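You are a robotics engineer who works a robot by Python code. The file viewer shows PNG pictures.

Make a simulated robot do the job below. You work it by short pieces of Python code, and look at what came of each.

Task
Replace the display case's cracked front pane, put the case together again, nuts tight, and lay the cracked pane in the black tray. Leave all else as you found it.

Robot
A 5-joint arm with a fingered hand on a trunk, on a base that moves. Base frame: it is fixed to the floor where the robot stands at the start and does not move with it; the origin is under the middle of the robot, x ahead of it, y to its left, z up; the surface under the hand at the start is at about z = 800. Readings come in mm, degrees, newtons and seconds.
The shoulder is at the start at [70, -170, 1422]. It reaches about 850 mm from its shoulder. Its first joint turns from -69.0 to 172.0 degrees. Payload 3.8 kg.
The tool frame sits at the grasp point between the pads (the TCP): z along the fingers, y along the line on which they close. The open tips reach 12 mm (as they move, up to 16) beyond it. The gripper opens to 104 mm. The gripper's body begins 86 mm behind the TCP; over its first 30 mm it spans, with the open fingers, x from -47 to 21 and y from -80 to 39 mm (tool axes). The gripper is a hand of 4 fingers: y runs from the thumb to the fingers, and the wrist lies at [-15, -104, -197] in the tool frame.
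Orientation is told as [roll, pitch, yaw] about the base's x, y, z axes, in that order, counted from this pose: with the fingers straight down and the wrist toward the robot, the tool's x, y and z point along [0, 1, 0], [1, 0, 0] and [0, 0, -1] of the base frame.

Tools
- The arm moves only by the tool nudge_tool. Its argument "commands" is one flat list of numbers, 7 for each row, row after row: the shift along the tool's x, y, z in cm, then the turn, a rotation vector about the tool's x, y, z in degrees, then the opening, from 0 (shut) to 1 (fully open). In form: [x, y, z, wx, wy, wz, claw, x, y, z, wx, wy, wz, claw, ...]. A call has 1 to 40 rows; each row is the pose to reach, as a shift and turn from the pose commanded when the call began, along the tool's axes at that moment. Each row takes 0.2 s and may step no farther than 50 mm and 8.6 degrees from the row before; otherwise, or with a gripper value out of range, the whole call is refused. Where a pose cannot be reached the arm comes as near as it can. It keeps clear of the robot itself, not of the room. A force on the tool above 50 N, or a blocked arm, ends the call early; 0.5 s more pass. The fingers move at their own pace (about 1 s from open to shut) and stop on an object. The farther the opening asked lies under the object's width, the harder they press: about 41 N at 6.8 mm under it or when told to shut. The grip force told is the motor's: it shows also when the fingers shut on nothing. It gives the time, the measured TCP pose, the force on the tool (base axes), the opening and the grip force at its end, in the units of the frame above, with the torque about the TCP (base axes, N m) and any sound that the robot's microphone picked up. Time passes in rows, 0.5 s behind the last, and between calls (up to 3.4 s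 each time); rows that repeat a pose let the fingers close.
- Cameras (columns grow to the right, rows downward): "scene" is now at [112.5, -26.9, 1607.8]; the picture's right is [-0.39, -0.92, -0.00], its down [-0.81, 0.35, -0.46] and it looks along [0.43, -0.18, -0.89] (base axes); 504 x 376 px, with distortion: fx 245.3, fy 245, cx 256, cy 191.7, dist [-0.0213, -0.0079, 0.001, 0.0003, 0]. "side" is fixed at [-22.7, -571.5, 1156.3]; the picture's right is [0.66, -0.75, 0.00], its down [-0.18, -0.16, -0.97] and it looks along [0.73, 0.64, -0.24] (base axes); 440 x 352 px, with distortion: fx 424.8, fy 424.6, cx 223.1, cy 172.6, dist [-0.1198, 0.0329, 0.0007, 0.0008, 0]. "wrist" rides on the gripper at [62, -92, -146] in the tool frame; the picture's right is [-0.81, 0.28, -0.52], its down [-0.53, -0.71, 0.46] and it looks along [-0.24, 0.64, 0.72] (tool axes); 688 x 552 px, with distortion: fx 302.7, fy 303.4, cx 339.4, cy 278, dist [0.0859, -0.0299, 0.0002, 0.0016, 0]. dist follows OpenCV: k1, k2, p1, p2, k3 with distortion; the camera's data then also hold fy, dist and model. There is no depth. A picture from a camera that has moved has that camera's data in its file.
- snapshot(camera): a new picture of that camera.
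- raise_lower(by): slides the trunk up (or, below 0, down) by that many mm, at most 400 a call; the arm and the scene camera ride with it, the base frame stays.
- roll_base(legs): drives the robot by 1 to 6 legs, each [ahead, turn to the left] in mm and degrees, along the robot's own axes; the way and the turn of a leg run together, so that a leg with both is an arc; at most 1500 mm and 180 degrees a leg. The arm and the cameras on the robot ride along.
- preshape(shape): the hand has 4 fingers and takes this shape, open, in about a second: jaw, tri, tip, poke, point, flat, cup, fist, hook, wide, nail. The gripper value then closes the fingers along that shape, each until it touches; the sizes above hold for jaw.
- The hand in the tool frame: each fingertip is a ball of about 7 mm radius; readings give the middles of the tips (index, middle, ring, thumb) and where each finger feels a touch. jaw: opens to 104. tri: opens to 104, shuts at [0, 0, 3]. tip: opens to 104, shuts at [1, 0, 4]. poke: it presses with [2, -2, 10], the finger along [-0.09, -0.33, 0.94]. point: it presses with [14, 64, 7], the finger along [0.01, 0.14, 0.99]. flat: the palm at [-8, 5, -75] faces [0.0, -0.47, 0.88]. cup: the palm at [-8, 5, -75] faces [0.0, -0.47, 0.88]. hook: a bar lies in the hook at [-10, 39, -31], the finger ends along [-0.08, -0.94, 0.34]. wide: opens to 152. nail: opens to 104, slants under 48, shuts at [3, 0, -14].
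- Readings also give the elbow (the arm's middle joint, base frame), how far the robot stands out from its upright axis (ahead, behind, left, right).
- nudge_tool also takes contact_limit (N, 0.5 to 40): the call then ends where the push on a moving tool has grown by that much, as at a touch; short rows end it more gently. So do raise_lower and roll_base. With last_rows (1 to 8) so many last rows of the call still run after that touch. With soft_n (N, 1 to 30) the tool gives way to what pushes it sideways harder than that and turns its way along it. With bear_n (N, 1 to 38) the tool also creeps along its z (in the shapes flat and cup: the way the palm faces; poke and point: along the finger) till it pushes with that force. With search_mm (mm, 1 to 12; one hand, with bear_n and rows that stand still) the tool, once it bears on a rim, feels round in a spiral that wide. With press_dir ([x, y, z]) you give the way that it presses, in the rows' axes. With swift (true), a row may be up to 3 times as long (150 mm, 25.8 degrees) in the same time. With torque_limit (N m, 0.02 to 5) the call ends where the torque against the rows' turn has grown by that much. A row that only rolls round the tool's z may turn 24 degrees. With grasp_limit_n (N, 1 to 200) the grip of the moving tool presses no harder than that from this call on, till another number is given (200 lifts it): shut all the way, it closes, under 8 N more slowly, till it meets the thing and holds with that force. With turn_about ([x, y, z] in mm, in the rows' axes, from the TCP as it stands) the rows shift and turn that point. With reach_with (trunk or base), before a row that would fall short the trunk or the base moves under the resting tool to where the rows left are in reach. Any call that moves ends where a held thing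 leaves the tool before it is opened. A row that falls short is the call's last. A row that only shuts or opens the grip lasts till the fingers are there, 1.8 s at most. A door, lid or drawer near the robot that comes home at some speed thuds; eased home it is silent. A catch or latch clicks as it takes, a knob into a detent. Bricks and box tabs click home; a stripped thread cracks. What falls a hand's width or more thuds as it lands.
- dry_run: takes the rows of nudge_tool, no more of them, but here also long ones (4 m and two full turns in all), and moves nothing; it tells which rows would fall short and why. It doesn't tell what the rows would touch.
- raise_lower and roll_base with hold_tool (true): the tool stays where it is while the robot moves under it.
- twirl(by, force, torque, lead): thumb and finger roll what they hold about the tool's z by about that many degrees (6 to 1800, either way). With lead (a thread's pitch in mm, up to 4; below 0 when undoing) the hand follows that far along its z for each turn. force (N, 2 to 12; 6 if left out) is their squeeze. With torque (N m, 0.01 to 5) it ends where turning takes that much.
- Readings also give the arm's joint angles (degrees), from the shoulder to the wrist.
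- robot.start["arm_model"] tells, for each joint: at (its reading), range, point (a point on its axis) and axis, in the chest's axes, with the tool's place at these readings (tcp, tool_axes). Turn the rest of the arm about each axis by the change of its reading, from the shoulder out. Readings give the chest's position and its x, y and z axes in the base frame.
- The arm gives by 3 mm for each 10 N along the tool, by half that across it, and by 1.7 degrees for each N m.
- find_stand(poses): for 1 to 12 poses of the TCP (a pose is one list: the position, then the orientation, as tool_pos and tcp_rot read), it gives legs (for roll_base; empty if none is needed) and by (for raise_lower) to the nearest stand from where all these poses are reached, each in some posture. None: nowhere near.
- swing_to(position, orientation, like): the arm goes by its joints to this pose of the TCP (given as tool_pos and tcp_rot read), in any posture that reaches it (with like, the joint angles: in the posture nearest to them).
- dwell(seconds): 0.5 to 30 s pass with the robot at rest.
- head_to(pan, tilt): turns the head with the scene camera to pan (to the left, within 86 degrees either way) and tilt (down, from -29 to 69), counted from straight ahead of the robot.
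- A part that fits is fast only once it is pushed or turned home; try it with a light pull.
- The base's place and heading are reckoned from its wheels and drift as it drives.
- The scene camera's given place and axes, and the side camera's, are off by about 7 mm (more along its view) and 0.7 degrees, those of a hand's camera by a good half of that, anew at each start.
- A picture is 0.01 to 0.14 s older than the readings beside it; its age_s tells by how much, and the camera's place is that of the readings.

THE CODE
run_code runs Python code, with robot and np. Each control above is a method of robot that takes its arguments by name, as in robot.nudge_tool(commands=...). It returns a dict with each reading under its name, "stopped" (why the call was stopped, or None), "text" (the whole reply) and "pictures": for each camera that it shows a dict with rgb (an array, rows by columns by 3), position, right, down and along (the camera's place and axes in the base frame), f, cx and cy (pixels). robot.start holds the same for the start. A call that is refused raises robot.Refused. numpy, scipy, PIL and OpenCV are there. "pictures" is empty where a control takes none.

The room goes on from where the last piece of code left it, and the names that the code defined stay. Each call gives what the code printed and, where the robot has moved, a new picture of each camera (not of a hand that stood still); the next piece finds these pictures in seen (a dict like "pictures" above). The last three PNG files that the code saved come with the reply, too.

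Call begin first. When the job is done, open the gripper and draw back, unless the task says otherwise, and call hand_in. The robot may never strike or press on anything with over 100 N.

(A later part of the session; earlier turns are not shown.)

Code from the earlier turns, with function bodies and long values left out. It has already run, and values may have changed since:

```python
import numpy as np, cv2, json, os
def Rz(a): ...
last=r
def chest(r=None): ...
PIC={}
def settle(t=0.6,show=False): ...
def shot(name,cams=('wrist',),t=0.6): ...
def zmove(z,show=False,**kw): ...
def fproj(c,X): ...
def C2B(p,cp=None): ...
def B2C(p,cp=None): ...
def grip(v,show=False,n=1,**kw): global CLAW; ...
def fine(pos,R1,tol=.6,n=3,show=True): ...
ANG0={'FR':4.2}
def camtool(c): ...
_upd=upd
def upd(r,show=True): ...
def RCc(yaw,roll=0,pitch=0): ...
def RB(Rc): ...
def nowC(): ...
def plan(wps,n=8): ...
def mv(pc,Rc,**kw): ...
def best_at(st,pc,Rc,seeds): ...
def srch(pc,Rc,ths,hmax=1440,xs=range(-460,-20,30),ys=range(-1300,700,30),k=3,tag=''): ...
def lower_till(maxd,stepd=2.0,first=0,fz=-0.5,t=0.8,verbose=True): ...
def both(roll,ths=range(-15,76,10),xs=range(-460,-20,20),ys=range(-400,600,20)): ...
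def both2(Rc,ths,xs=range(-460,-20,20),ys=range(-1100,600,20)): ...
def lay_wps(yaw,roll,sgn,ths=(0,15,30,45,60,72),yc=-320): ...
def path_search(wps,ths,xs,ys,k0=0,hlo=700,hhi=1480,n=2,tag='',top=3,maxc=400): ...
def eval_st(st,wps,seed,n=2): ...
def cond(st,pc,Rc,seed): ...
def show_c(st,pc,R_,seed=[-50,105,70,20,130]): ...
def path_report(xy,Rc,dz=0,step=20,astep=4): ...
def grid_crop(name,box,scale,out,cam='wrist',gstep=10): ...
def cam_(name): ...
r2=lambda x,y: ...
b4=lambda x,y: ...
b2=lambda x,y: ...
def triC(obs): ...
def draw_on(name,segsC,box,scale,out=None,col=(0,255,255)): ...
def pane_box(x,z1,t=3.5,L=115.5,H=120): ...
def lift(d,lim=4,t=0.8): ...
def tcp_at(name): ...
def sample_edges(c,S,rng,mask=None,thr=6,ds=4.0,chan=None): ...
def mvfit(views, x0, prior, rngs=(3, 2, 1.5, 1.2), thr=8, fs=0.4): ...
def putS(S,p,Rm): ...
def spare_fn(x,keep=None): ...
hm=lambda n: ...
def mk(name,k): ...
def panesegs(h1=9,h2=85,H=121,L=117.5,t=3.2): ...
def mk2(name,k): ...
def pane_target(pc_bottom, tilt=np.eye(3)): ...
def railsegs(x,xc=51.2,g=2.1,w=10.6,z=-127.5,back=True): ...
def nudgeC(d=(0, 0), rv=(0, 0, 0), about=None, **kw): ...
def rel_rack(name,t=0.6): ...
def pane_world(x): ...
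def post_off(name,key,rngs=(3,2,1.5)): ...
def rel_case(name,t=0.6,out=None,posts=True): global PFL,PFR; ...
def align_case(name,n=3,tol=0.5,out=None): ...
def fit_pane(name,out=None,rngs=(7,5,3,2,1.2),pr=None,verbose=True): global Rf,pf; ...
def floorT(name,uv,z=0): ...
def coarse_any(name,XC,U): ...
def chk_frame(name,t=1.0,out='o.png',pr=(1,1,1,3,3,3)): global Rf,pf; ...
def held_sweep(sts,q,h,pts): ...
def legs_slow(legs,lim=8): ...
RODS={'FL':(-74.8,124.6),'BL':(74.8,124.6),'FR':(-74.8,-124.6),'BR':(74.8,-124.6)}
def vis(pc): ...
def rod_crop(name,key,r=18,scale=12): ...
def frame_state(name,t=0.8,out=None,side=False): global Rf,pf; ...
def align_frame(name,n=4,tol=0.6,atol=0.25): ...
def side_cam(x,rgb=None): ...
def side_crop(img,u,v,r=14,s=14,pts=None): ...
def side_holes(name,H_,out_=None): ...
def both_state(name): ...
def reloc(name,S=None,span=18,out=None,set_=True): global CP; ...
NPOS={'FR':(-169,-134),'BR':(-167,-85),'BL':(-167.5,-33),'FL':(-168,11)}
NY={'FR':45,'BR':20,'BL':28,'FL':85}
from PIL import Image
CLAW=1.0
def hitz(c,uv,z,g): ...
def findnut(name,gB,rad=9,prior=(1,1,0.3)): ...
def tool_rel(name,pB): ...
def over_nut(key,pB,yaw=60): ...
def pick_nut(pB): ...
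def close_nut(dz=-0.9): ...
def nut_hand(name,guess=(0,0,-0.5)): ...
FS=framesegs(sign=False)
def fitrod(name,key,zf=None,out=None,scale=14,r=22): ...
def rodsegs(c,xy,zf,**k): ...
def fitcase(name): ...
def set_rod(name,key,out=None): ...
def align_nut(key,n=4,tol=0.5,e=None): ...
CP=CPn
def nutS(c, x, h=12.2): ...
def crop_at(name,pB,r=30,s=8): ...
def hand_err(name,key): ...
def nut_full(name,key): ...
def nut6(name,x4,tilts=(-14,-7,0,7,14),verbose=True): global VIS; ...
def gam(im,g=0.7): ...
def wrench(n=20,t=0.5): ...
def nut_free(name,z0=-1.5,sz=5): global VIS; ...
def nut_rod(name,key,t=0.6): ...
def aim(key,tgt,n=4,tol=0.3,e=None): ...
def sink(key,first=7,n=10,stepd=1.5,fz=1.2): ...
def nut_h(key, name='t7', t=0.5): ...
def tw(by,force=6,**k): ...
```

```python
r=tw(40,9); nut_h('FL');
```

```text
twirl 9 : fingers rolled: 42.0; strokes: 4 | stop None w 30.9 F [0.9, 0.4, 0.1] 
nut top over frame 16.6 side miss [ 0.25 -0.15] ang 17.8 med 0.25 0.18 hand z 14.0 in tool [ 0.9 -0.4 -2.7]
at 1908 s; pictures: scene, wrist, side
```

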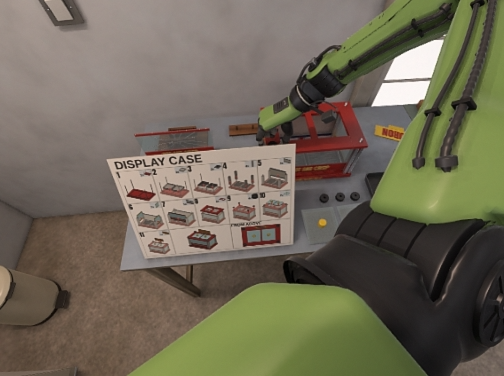

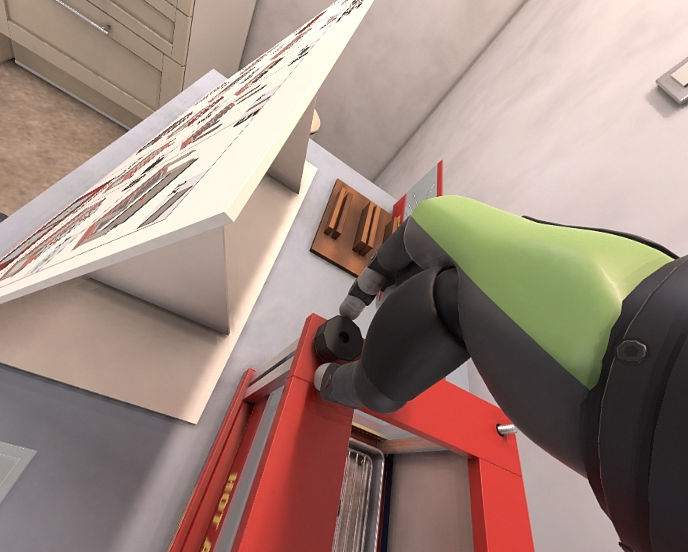

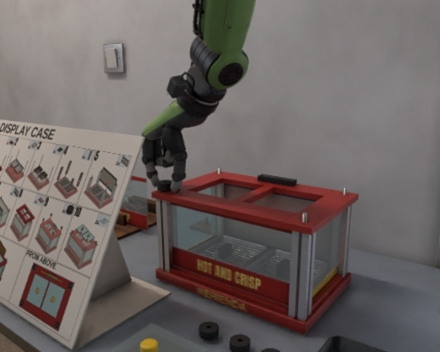

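```python
def leave_nut(up=None):
    global CLAW
    CLAW=last['width']/104.
    grip(0.45); settle(.5); lift(12); lift(1464-chest()[0][2] if up is None else up)
leave_nut()
z,ac=path_report((-70,20),RCc(70)); assert ac.min()>35 and z.min()>45
mv((-70,20),RCc(70),contact_limit=4)
z,ac=path_report(NPOS['BL'],RCc(60)); print(z.round())
```

```text
z [-74.  123.6  24.4] F [0.13, -0.18, 0.23] M [0.0, 0.01, 0.01] 
  z [-74.3 125.  185.6] F [0.25, 0.02, -0.07] M [0.0, -0.02, 0.0] 
path z 186.0 104.0 186.0 104.0 sheet [414. 211.  99. 162.  70.] mg 12 q [-54. 105.  95.  19.  72.]
at [-70.9  18.9 102.5] q [-54. 105.  94.  19.  72.] h 1465 F [0.1, 0.8, 0.5]
path z 103.0 19.0 103.0 19.0 sheet [410. 187.  71. 144.  88.] mg 7 q [-59.  84. 100.   8.  58.]
[103.  87.  71.  57.  44.  31.  19.]
at 1929 s; pictures: scene, wrist, side
```

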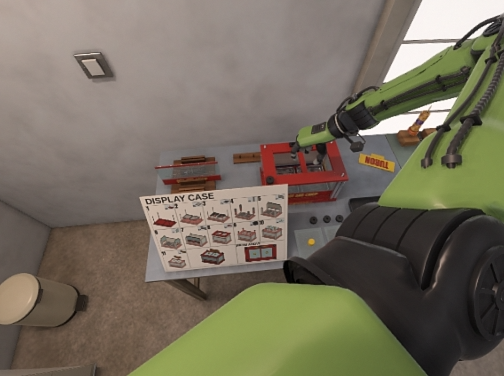

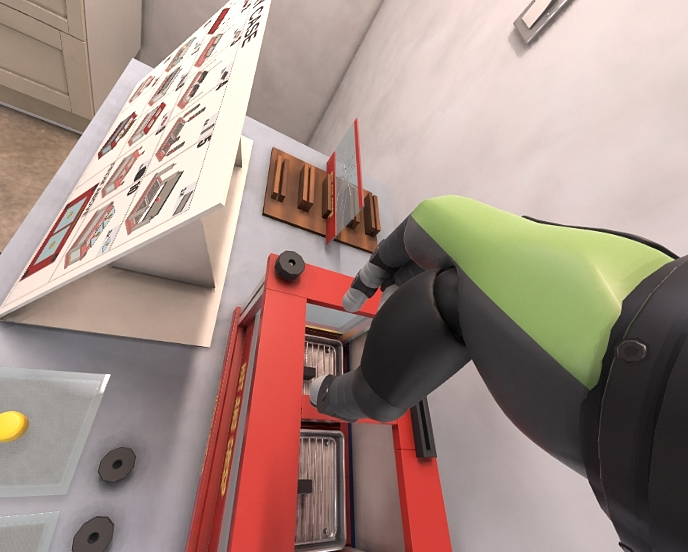

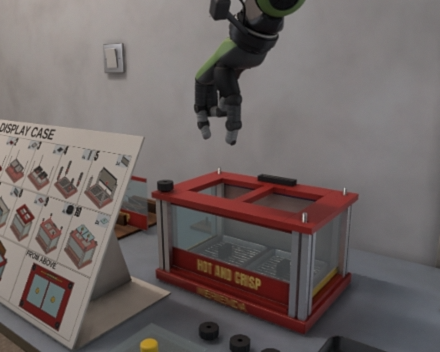

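```python
ZN=817.3
def goto_nut(key):
    z,ac=path_report(NPOS[key],RCc(60)); assert ac.min()>35
    mv(NPOS[key],RCc(60),contact_limit=4)
    grip(0.36); settle(.5)
    zmove(850,contact_limit=4); settle(.5)
    g=C2B([*NPOS[key],0]); g[2]=ZN
    shot('t1'); x,med,im=findnut('t1',g,rad=11); print('nut',B2C(x[:3]),x[3]%36,med)
    fine(np.r_[x[:2],838],RB(RCc(60)),tol=0.6)
    for i in range(3):
        shot('t2'); x,med,im=findnut('t2',x[:3],rad=7); p,R=camtool(PIC['t2']['wrist'])
        e=(x[:3]-p)@Rz(CP[3]); print('nut - hand',e.round(2),round(med,2))
        if np.linalg.norm(e[:2])<0.8: break
        nudgeC(e[:2])
    r=zmove(813.0,contact_limit=3); settle(.6)
    shot('t3'); x,med,im=findnut('t3',x[:3],rad=7); print('rel',tool_rel('t3',x[:3]).round(2),round(med,2),'z',last['tool_pos'][2],camtool(PIC['t3']['wrist'])[0][2].round(1),'h',chest()[0][2],'F',last['mean force'])
    return x,im
x,im=goto_nut('BL'); Image.fromarray(im).save('a.png')
```

```text
path z 103.0 19.0 103.0 19.0 sheet [410. 187.  71. 144.  88.] mg 7 q [-59.  84. 100.   8.  58.]
at [-167.9  -33.5   18.4] q [-59.  84.  99.   9.  59.] h 1464 F [0.1, 0.1, 0.7]
nut [-166.87  -34.1  -144.82] 29.658459839232933 0.19320796287414724
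C [-167.45  -34.27 -124.12] err [-0.55 -0.25 -0.02] rot err [-0.24  0.21  0.06]
nut - hand [ -0.45  -0.41 -20.  ] 0.26
rel [ 1.27 -0.49 -4.62] 0.31 z 813.2 812.5 h 1296.7 F [-0.3, -0.33, 0.26]
at 1955 s; pictures: scene, wrist, side, a.png
```

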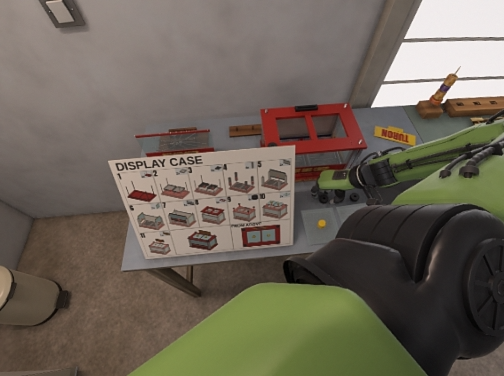

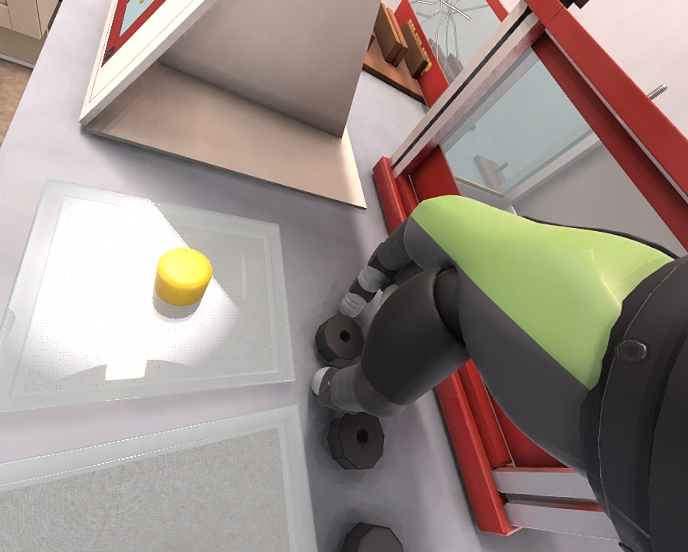

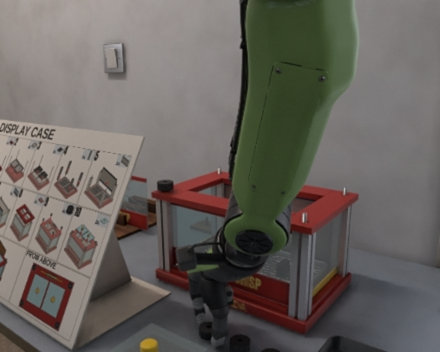

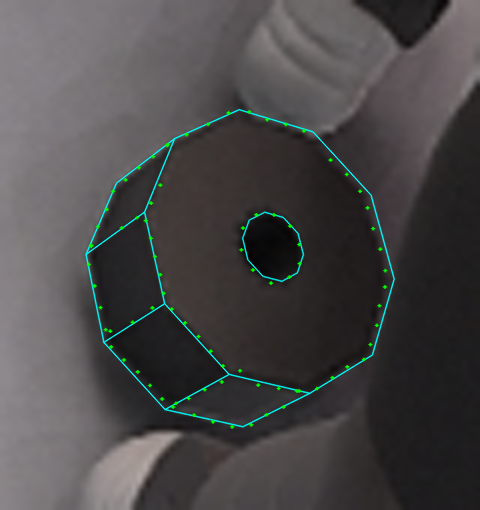

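```python
def hold_state(name='t4',n=6):
    T=[]
    for i in range(n):
        r=settle(0.5); t_=r['touch']; T.append((np.array(t_[0])+np.array(t_[3]))/2)
    tm=np.mean(T,0)
    shot(name); p,R=camtool(PIC[name]['wrist'])
    xn,m2,im=findnut(name,p+R@[0.8,0.8,ZT],rad=7,prior=(2,2,0.1))
    rel=R.T@(xn[:3]-p); print('touch mid',tm.round(2),'sd',np.std(T,0).round(2),'| cam',rel.round(2),round(m2,2))
    return rel,tm,im
ZT=-4.9
close_nut(0)
NT,tm,im=hold_state()
lift(1464-chest()[0][2])
z,ac=path_report(RODS['BL'],RCc(28)); print(z.round())
```

```text
w 22.6 g 8.1 [[0.2, 17.7, 4.0], [-9.6, -4.4, -55.2], [-24.8, -5.0, -65.3], [0.3, -19.3, 3.4]] [-0.43, -0.14, -0.2]
  z [-167.4  -35.2 -142.2] F [-0.32, 0.35, -0.13] M [-0.01, -0.03, 0.02] 
  z [-167.7  -35.1 -124.3] F [-0.31, 0.24, -0.49] M [0.0, 0.0, -0.05] 
touch mid [-0.12 -0.85  3.64] sd [0.43 0.15 0.22] | cam [ 0.74 -1.47 -4.88] 0.34
  z [-167.3  -34.8   17.8] F [0.01, -0.09, -0.18] M [-0.02, 0.0, 0.0] 
path z 18.0 18.0 207.0 207.0 sheet [410. 175.  64. 126.  75.] mg 7 q [-54. 137.  91.  -3. 138.]
[ 18.  28.  39.  51.  64.  78.  92. 107. 122. 137. 152. 165. 178. 189. 199. 207.]
at 1975 s; pictures: scene, wrist, side
```

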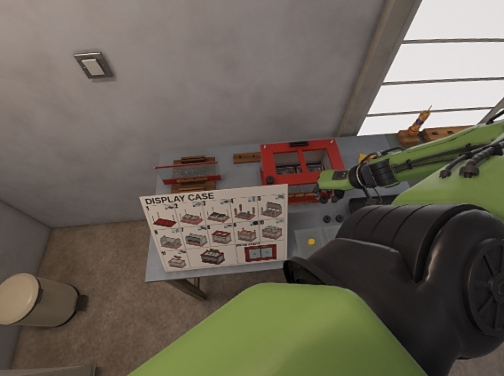

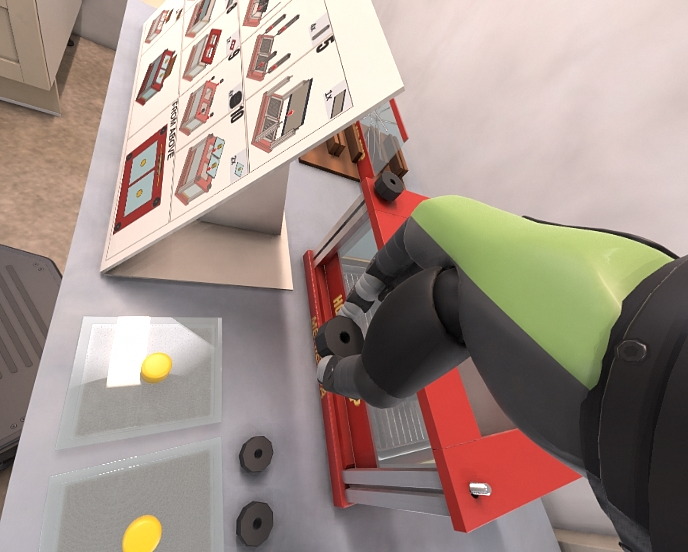

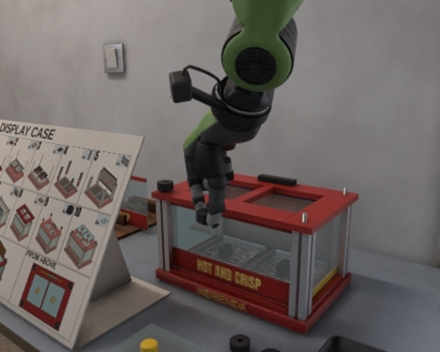

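```python
ZT=-4.6; NT=NT+np.array([-0.42,0.63,1])*0.28; BIAS=np.zeros(2)
def to_rod(key,z=58):
    z_,ac=path_report(RODS[key],RCc(NY[key])); assert ac.min()>35
    mv(RODS[key],RCc(NY[key]),contact_limit=4)
    zmove(CP[2]+z,contact_limit=3); settle(.5)
    fine(C2B([*RODS[key],z]),RB(RCc(NY[key])),tol=0.8)
    shot('t5',('wrist','side'))
    reloc('t5',span=3,out='b.png')
    set_rod('t5',key,out='a.png')
to_rod('BL')
```

```text
path z 18.0 18.0 207.0 207.0 sheet [410. 175.  64. 126.  75.] mg 7 q [-54. 137.  91.  -3. 138.]
at [ 73.3 124.1 207.3] q [-53. 136.  92.  -3. 138.] h 1463 F [0.0, 0.6, 0.0]
C [ 74.12 124.51  55.95] err [-0.67 -0.18 -2.05] rot err [0.08 0.06 0.06]
t5 case [ 494.95 -160.68  964.14    7.31] med 0.07 102 shift [-1.5 -1.6  2.  -0. ]
rod BL [ 75.37 124.22   2.26] med 0.1 12
case [ 494.83 -160.69  964.36    7.31] 0.08 101 rod local [ 75.5  124.21]
at 2003 s; pictures: scene, wrist, side, b.png, a.png
```

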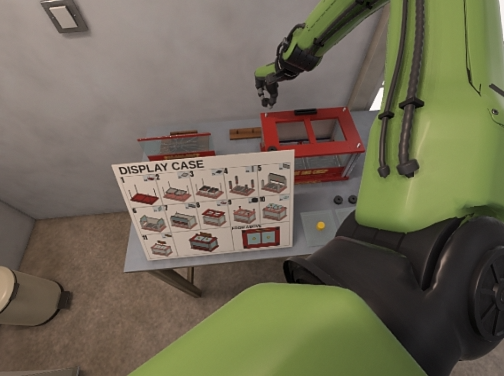

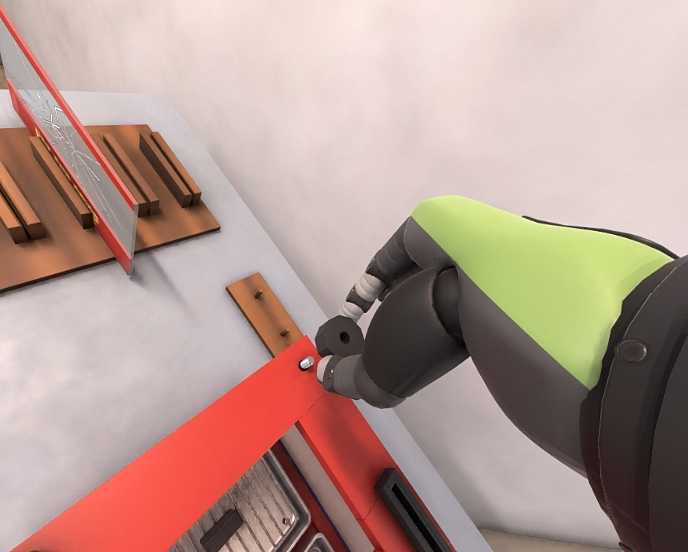

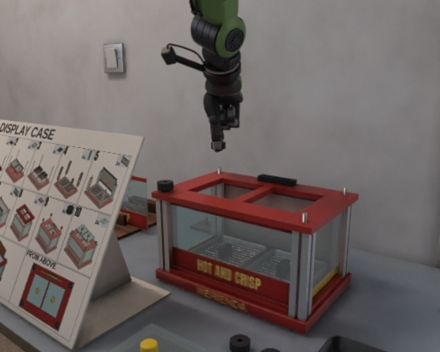

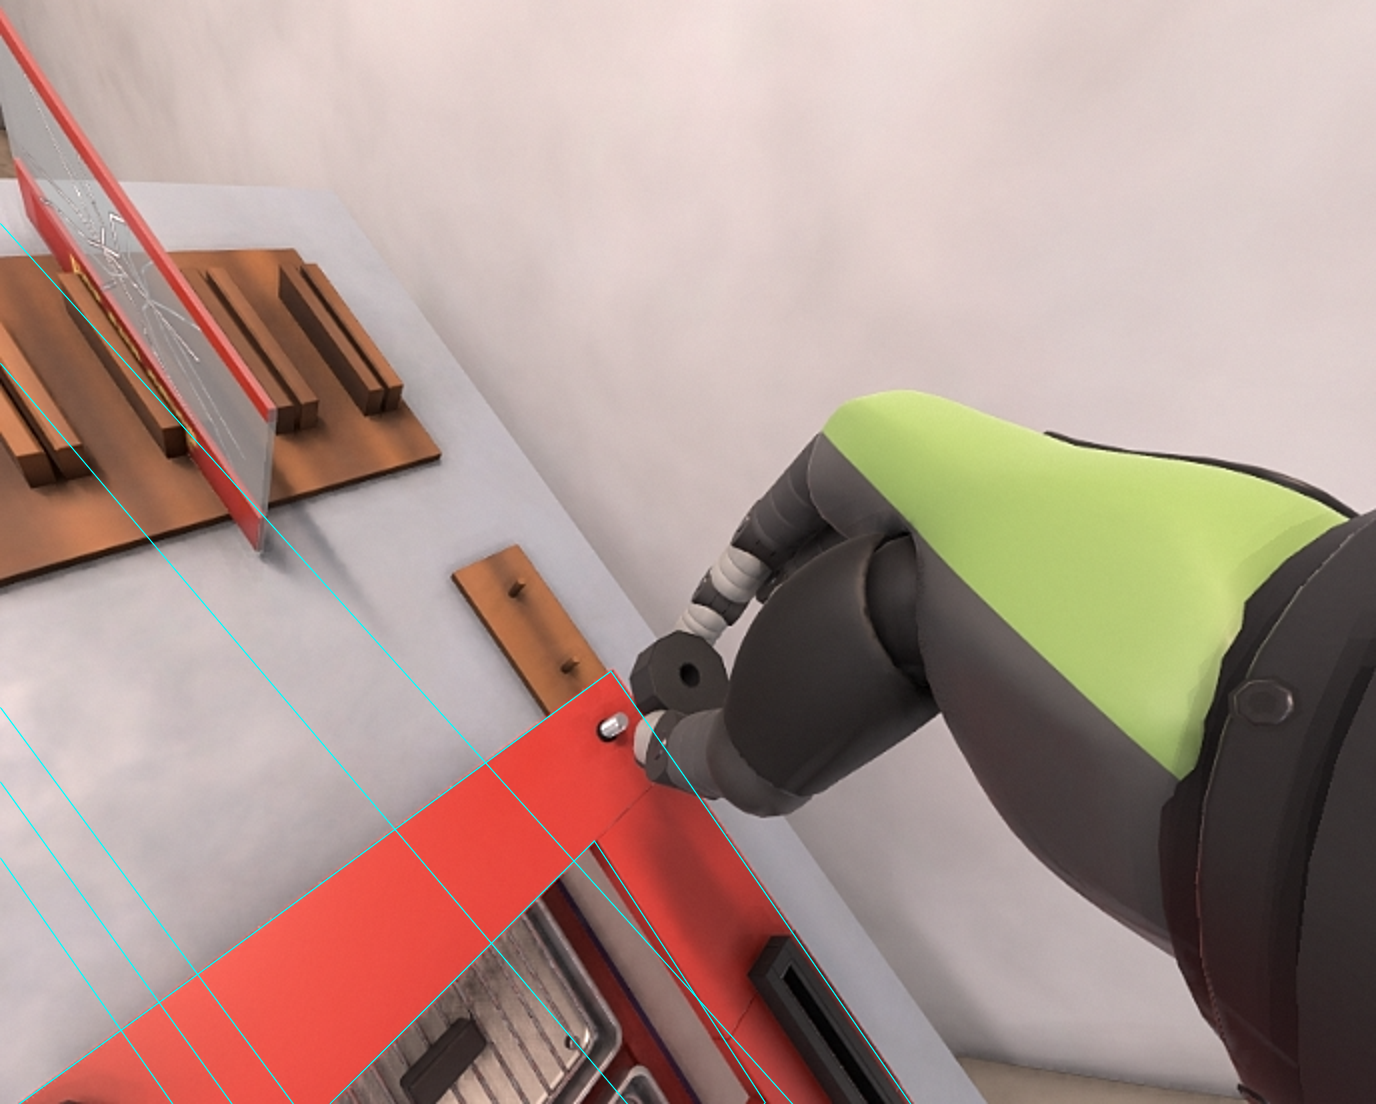

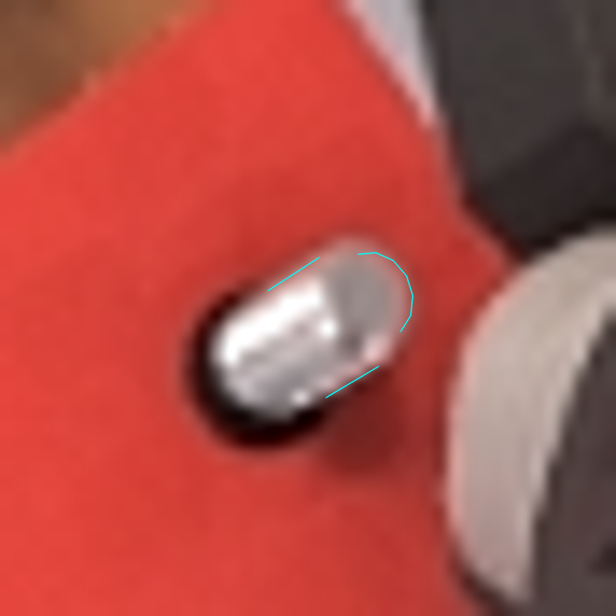

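```python
def fitcase(name):
    c=cam_(name); m=hm(name).copy()
    p,R=camtool(PIC[name]['wrist']); u=fproj(c,(p+R@[0,2,5])[None])[0]
    cv2.circle(m,(int(u[0]),int(u[1])),32,1,-1)
    fn=lambda x: (FS@Rz(x[3]).T)+x[:3]
    x,med,E,sd=mvfit([(c,fn,m)],np.r_[CP[:2],ZC,CP[3]],(2,2,1.0,0.4),rngs=(3,2,1.5,1.2))
    return x,med,len(E[0])
ZC=964.0
set_rod('t5','BL'); e,im=nut_rod('t7','BL')
upd(robot.raise_lower(by=float(35-e[2]),contact_limit=2),False); settle(.5)
e=aim('BL',(0,0),tol=0.35)
```

```text
rod BL [ 75.28 124.23   2.41] med 0.05 12
case [ 494.76 -160.68  964.51    7.31] 0.07 100 rod local [ 75.47 124.21]
case 0.09 100 | nut in tool [ 1.09 -1.49 -4.59] 0.26 | nut-rod [-1.6   1.02 59.37] F [-0.14, -0.18, -0.04]
case 0.08 90 | nut in tool [ 0.93 -0.75 -4.59] 0.35 | nut-rod [-0.72  1.45 36.04] F [-0.24, -0.03, -0.4]
case 0.09 89 | nut in tool [ 1.04 -0.74 -4.59] 0.32 | nut-rod [-0.6   1.3  35.78] F [-0.17, 0.25, -0.31]
case 0.08 91 | nut in tool [ 1.06 -0.79 -4.58] 0.31 | nut-rod [ 0.33  0.03 35.51] F [0.0, 0.28, 0.14]
at 2010 s; pictures: scene, wrist, side
```

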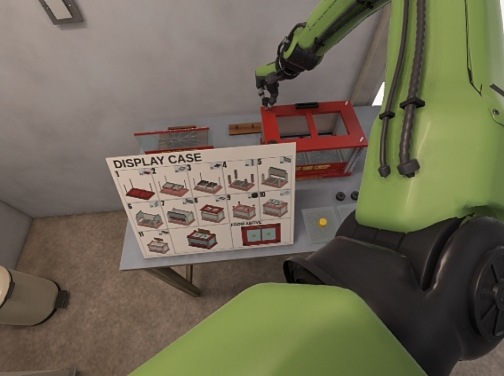

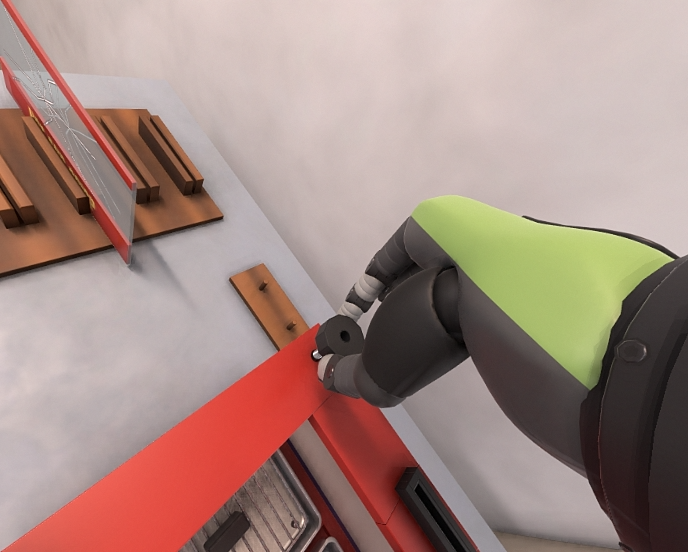

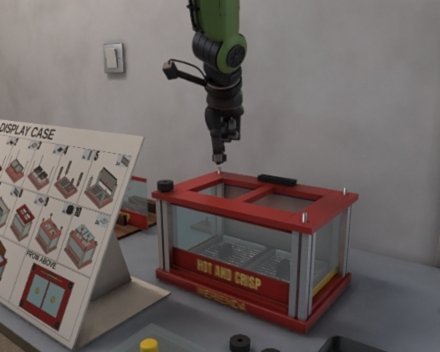

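```python
e,im=sink('BL',first=5,stepd=1.5,n=10)
```

```text
case 0.11 90 | nut in tool [ 1.1  -0.84 -4.59] 0.3 | nut-rod [ 0.15 -0.51 31.21] F [-0.06, 0.23, -0.22]
case 0.15 89 | nut in tool [ 1.07 -0.88 -4.59] 0.29 | nut-rod [ 0.27 -0.71 29.63] F [-0.38, 0.37, -0.29]
case 0.07 87 | nut in tool [ 1.1  -0.83 -4.58] 0.32 | nut-rod [ 0.21  0.18 27.92] F [0.0, -0.19, -0.1]
case 0.19 88 | nut in tool [ 1.13 -0.9  -4.59] 0.33 | nut-rod [ 0.25 -0.15 26.68] F [0.12, 0.17, -0.07]
case 0.1 87 | nut in tool [ 1.17 -2.12 -4.59] 0.23 | nut-rod [-0.65 -0.6  24.69] F [0.06, 0.45, -0.45]
case 0.16 87 | nut in tool [ 0.99 -1.59 -4.59] 0.26 | nut-rod [-0.59 -0.59 23.95] F [0.59, 0.91, 0.27]
case 0.15 86 | nut in tool [ 0.91 -1.42 -4.59] 0.28 | nut-rod [-0.21 -0.61 22.43] F [0.48, 0.59, 1.25]
at 2020 s; pictures: scene, wrist, side
```

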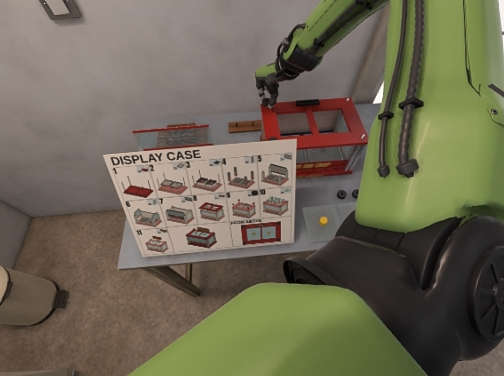

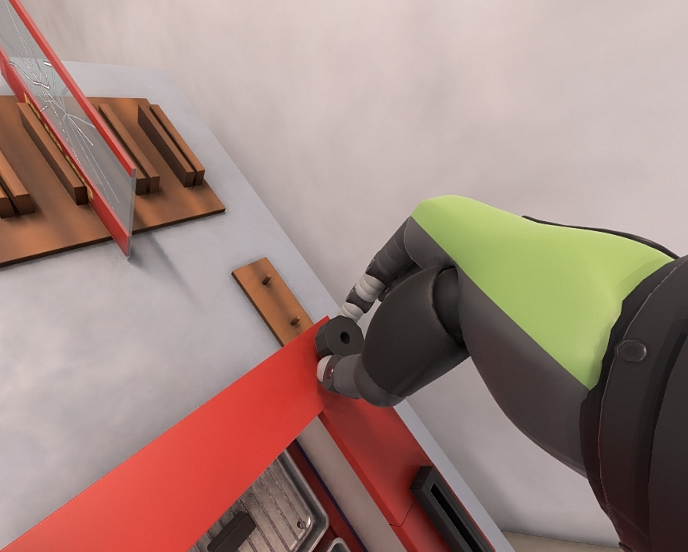

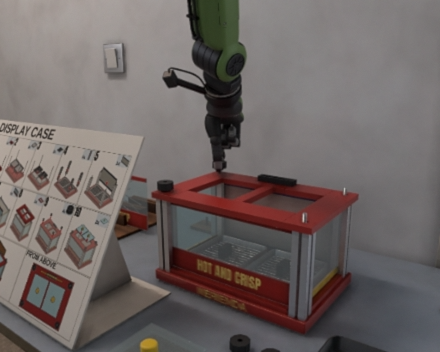

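```python
e,im=sink('BL',first=1.2,stepd=1.0,n=4,fz=2.5)
```

```text
case 0.16 86 | nut in tool [ 1.16 -1.44 -4.59] 0.24 | nut-rod [-0.21 -0.27 21.04] F [0.39, 0.56, 0.15]
case 0.13 85 | nut in tool [ 1.35 -1.48 -4.59] 0.29 | nut-rod [-0.15 -0.05 19.66] F [0.87, 1.41, -1.11]
case 0.13 84 | nut in tool [ 1.21 -1.22 -4.59] 0.27 | nut-rod [ 0.05 -0.03 19.27] F [0.2, 1.14, 0.8]
case 0.08 84 | nut in tool [ 1.07 -1.11 -4.59] 0.21 | nut-rod [ 0.37  0.02 18.99] F [-0.45, 0.39, 2.25]
at 2026 s; pictures: scene, wrist, side
```

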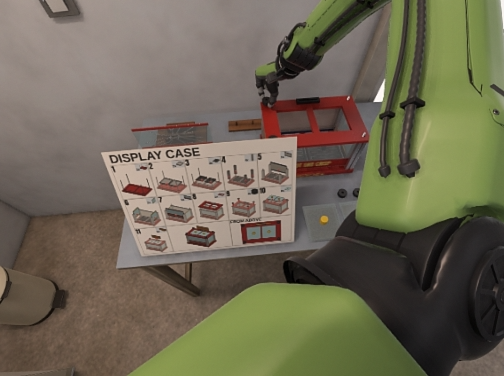

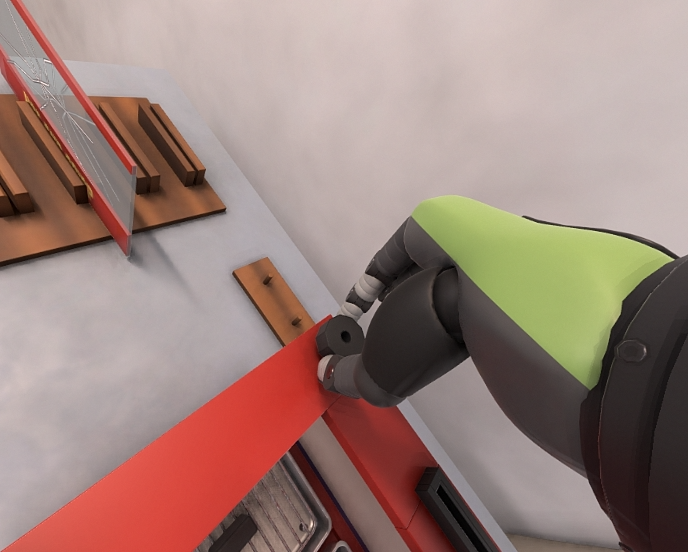

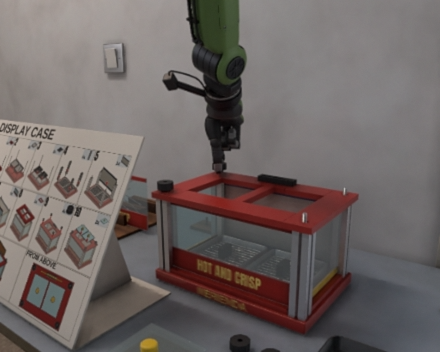

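```python
def run_down(key,n=5):
    for i in range(n):
        r=tw(200 if i==0 else 380,6); h_=nut_h(key)
        if r['stopped']: break
    return h_
run_down('BL');
```

```text
twirl 6 : fingers rolled: 199.0; strokes: 5 | stop None w 30.2 F [-0.4, -0.3, -0.3] 
nut top over frame 18.6 side miss [-0.01  0.38] ang 28.1 med 0.23 0.15 hand z 12.6 in tool [ 1.4 -0.6 -6. ]
twirl 6 : fingers rolled: 378.0; strokes: 9 | stop None w 29.9 F [0.4, -0.5, 0.6] 
nut top over frame 17.3 side miss [-0.01  0.3 ] ang 26.6 med 0.22 0.09 hand z 12.6 in tool [ 1.3 -0.7 -4.7]
twirl 6 : fingers rolled: 380.0; strokes: 10 | stop None w 28.5 F [0.6, -0.3, -0.4] 
nut top over frame 16.0 side miss [-0.01  0.28] ang 10.2 med 0.23 0.08 hand z 12.5 in tool [ 1.6 -0.7 -3.5]
twirl 6 : fingers rolled: 237.0; strokes: 6; stopped: it turns too hard, or the strokes slip, at about 0.23 N m | stop it turns too hard, or the strokes slip, at about 0.23 N m w 31.2 F [0.2, -0.6, -0.4] 
nut top over frame 15.5 side miss [-0.01  0.52] ang 32.1 med 0.23 0.16 hand z 12.2 in tool [ 1.8 -0.5 -3.3]
at 2097 s; pictures: scene, wrist, side
```

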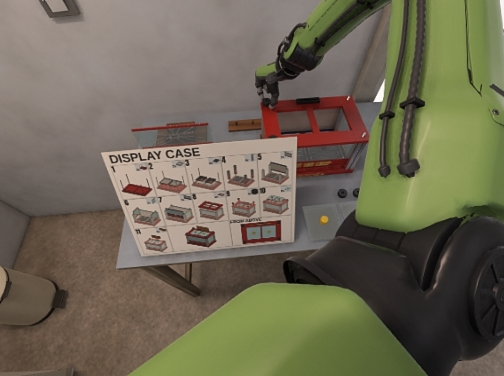

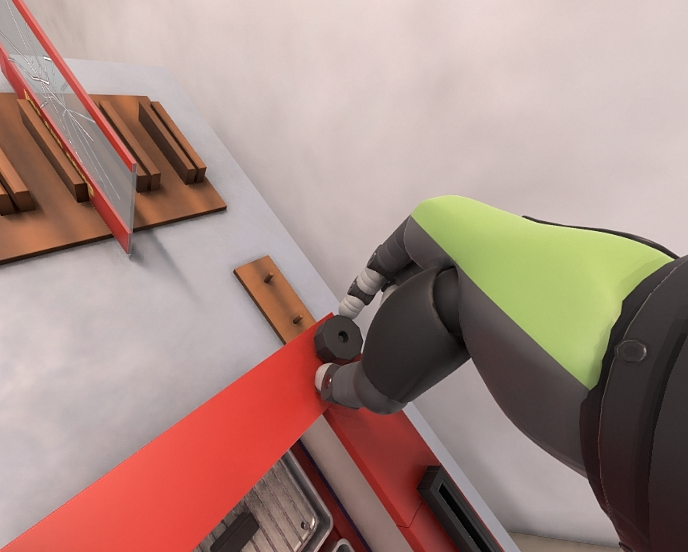

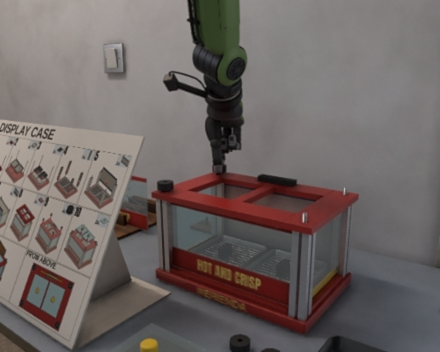

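```python
r=tw(60,8); nut_h('BL');
r=tw(40,9); nut_h('BL');
```

```text
twirl 8 : fingers rolled: 41.0; strokes: 2; stopped: it turns too hard, or the strokes slip, at about 0.26 N m | stop it turns too hard, or the strokes slip, at about 0.26 N m w 31.4 F [-1.2, 0.4, -0.3] 
nut top over frame 15.5 side miss [-0.01  0.42] ang 25.3 med 0.19 0.07 hand z 12.2 in tool [ 1.3 -1.1 -3.3]
twirl 9 : fingers rolled: 29.0; strokes: 2; stopped: it turns too hard, or the strokes slip, at about 0.21 N m | stop it turns too hard, or the strokes slip, at about 0.21 N m w 33.8 F [0.0, -0.1, 0.1] 
nut top over frame 15.5 side miss [-0.01  0.46] ang 24.7 med 0.19 0.08 hand z 12.3 in tool [ 1.2 -1.1 -3.2]
at 2113 s; pictures: scene, wrist, side
```

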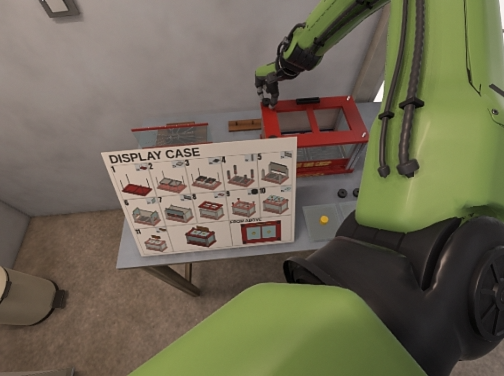

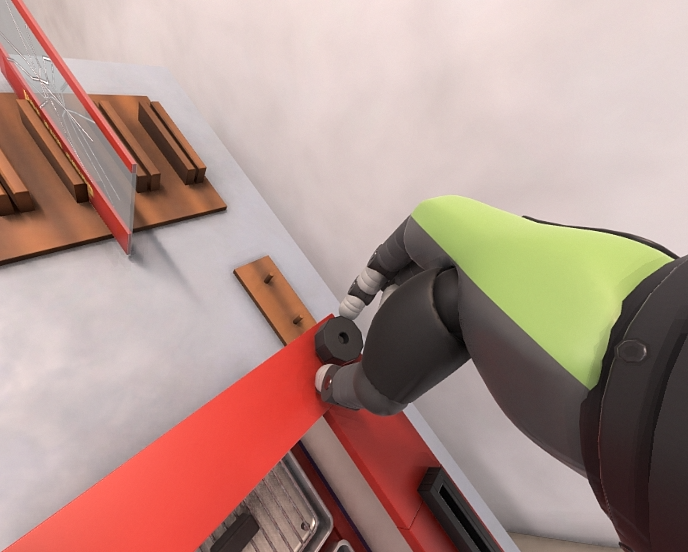

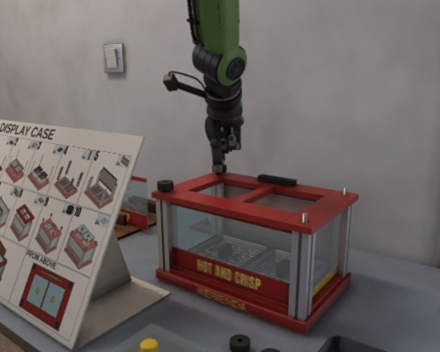

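```python
leave_nut()
z,ac=path_report(NPOS['BR'],RCc(60)); print(z.round())
```

```text
z [ 77.4 124.3  25.3] F [0.18, -0.09, 0.14] M [-0.02, 0.0, 0.01] 
  z [ 77.1 125.4 210.3] F [-0.12, -0.05, 0.01] M [0.01, -0.02, 0.01] 
path z 211.0 6.0 211.0 6.0 sheet [410. 189.  91. 133.  97.] mg 6 q [-60.  81.  90.  18.  55.]
[211. 203. 192. 181. 168. 154. 140. 125. 110.  95.  81.  68.  55.  43.  32.  22.  14.   6.]
at 2129 s; pictures: scene, wrist, side
```

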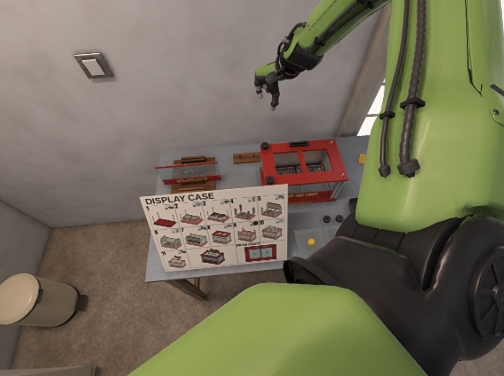

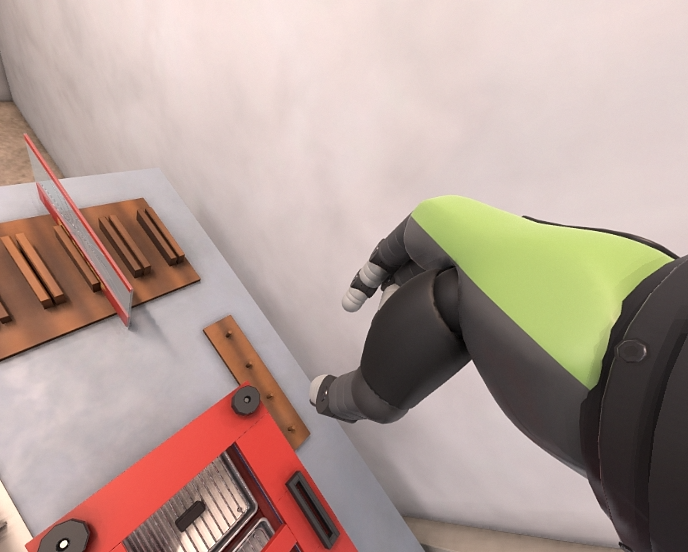

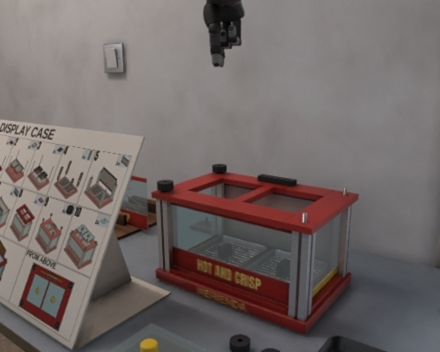

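```python
x,im=goto_nut('BR'); Image.fromarray(im).save('a.png')
```

```text
path z 211.0 6.0 211.0 6.0 sheet [410. 189.  91. 133.  97.] mg 6 q [-60.  81.  90.  18.  55.]
   >> out of reach, approached as far as the arm can : row 11 (row 11: the arm can't take that pose from this posture; short by 23.0 mm and 2.0 degrees)
   >> out of reach, approached as far as the arm can : row 3 (row 3: the arm can't take that pose from this posture; short by 11.0 mm and 1.0 degrees)
at [-168.6  -83.2    5.5] q [-60.  80.  90.  18.  55.] h 1467 F [0.7, 0.4, -0.2]
nut [-166.71  -84.82 -144.83] 5.307045633437945 0.28036019102420734
C [-166.03  -84.03 -123.78] err [0.58 0.86 0.32] rot err [-0.08 -0.18  0.19]
nut - hand [ -0.36  -0.69 -21.87] 0.22
rel [ 0.73 -1.42 -3.19] 0.25 z 813.4 814.0 h 1311.4 F [-0.05, 0.17, -0.2]
at 2165 s; pictures: scene, wrist, side, a.png
```

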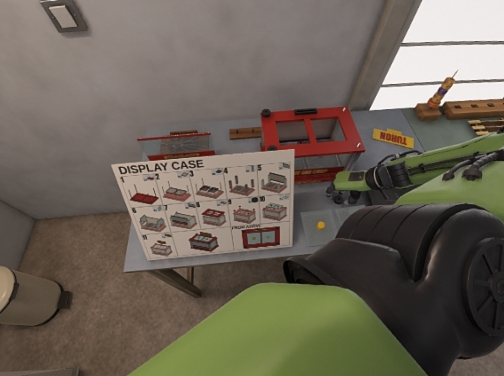

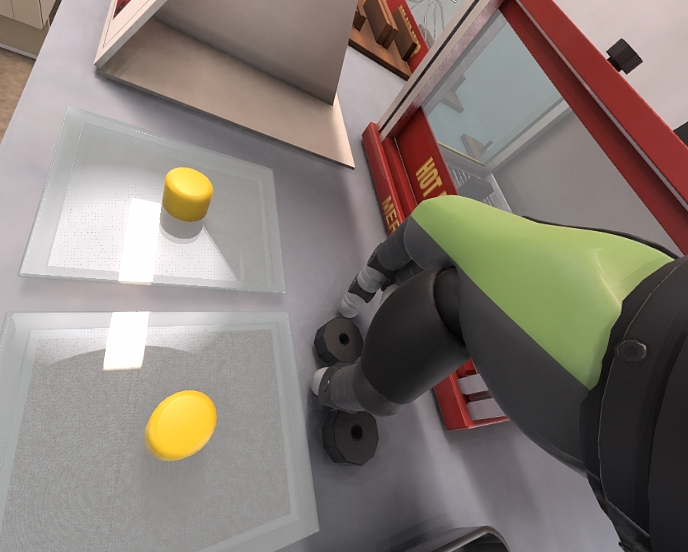

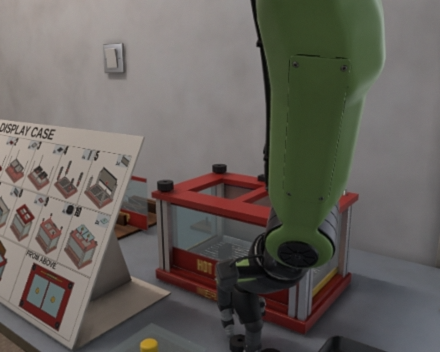

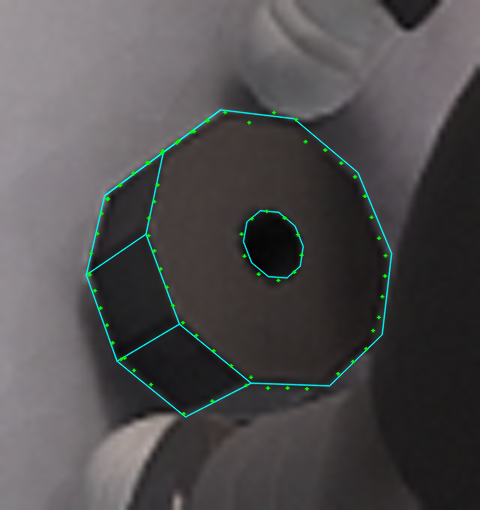

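```python
ZT=-4.3
close_nut(0)
rel,tm,im=hold_state()
dz=((tm[1]-0.45)-rel[1])/0.63; print('dz',dz)
NT=rel+np.array([-0.42,0.63,1])*dz*0.5; print(NT)
lift(1462-chest()[0][2])
z,ac=path_report(RODS['BR'],RCc(NY['BR'])); print(z.round())
```

```text
w 21.7 g 7.6 [[-0.2, 17.9, 4.1], [-8.3, -2.1, -57.0], [-25.4, -5.1, -64.8], [0.2, -19.7, 2.8]] [-0.31, 0.15, 0.77]
  z [-167.1  -84.4 -140.9] F [0.39, 0.22, -0.25] M [0.0, -0.01, 0.02] 
  z [-165.9  -84.  -124.1] F [0.15, -0.22, -0.47] M [0.03, -0.01, 0.02] 
touch mid [ 0.05 -0.53  3.59] sd [0.15 0.31 0.24] | cam [ 0.7  -1.08 -4.29] 0.34
dz 0.1492927952464921
[ 0.67 -1.03 -4.22]
  z [-165.6  -83.2    3.7] F [0.1, -0.24, -0.1] M [0.01, 0.01, 0.0] 
path z 4.0 4.0 149.0 149.0 sheet [408. 230. 133. 188. 164.] mg 6 q [-55. 107.  69.  15. 115.]
[  4.  10.  17.  25.  34.  44.  54.  66.  78.  91. 105. 119. 134. 149.]
at 2184 s; pictures: scene, wrist, side
```

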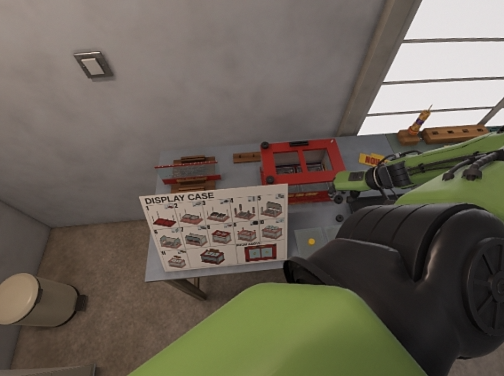

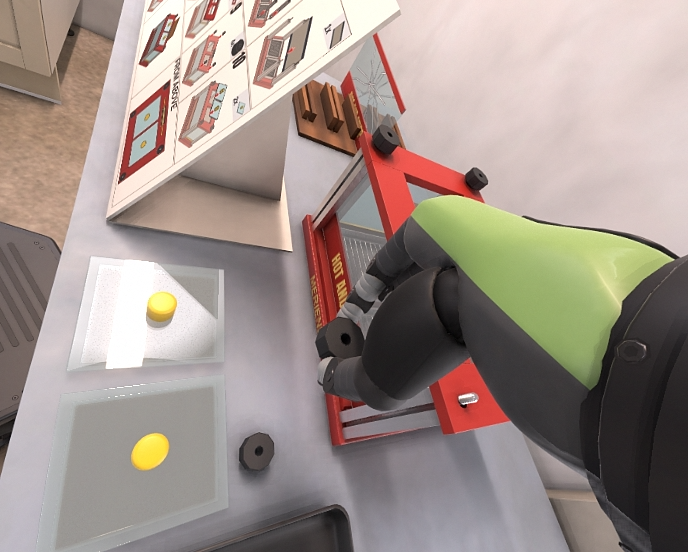

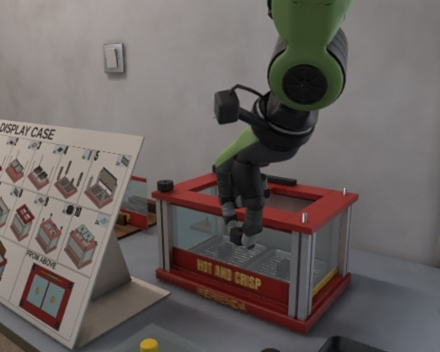

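```python
lift(15)
ZC=962.5
to_rod('BR')
```

```text
z [-165.9  -83.7   17.7] F [0.14, -0.29, -0.12] M [0.01, 0.0, 0.05] 
path z 18.0 18.0 164.0 164.0 sheet [420. 236. 134. 194. 163.] mg 6 q [-55. 107.  69.  15. 115.]
   >> out of reach, approached as far as the arm can : row 12 (row 12: the arm can't take that pose from this posture; short by 14.0 mm and 1.0 degrees)
   >> out of reach, approached as far as the arm can : row 2 (row 2: the arm can't take that pose from this posture; short by 9.0 mm and 1.0 degrees)
at [  75.3 -124.8  164.4] q [-55. 107.  69.  15. 115.] h 1476 F [-0.2, -0.9, 0.3]
C [  74.62 -125.25   58.22] err [-0.1  -0.67  0.22] rot err [ 0.    0.   -0.11]
t5 case [ 496.13 -161.15  961.57    7.19] med 0.34 179 shift [ 1.2 -0.5 -0.5 -0.1]
rod BR [  74.23 -124.16   -0.54] med 0.16 12
case [ 496.14 -161.15  961.56    7.19] 0.38 181 rod local [  74.24 -124.17]
at 2211 s; pictures: scene, wrist, side, b.png, a.png
```

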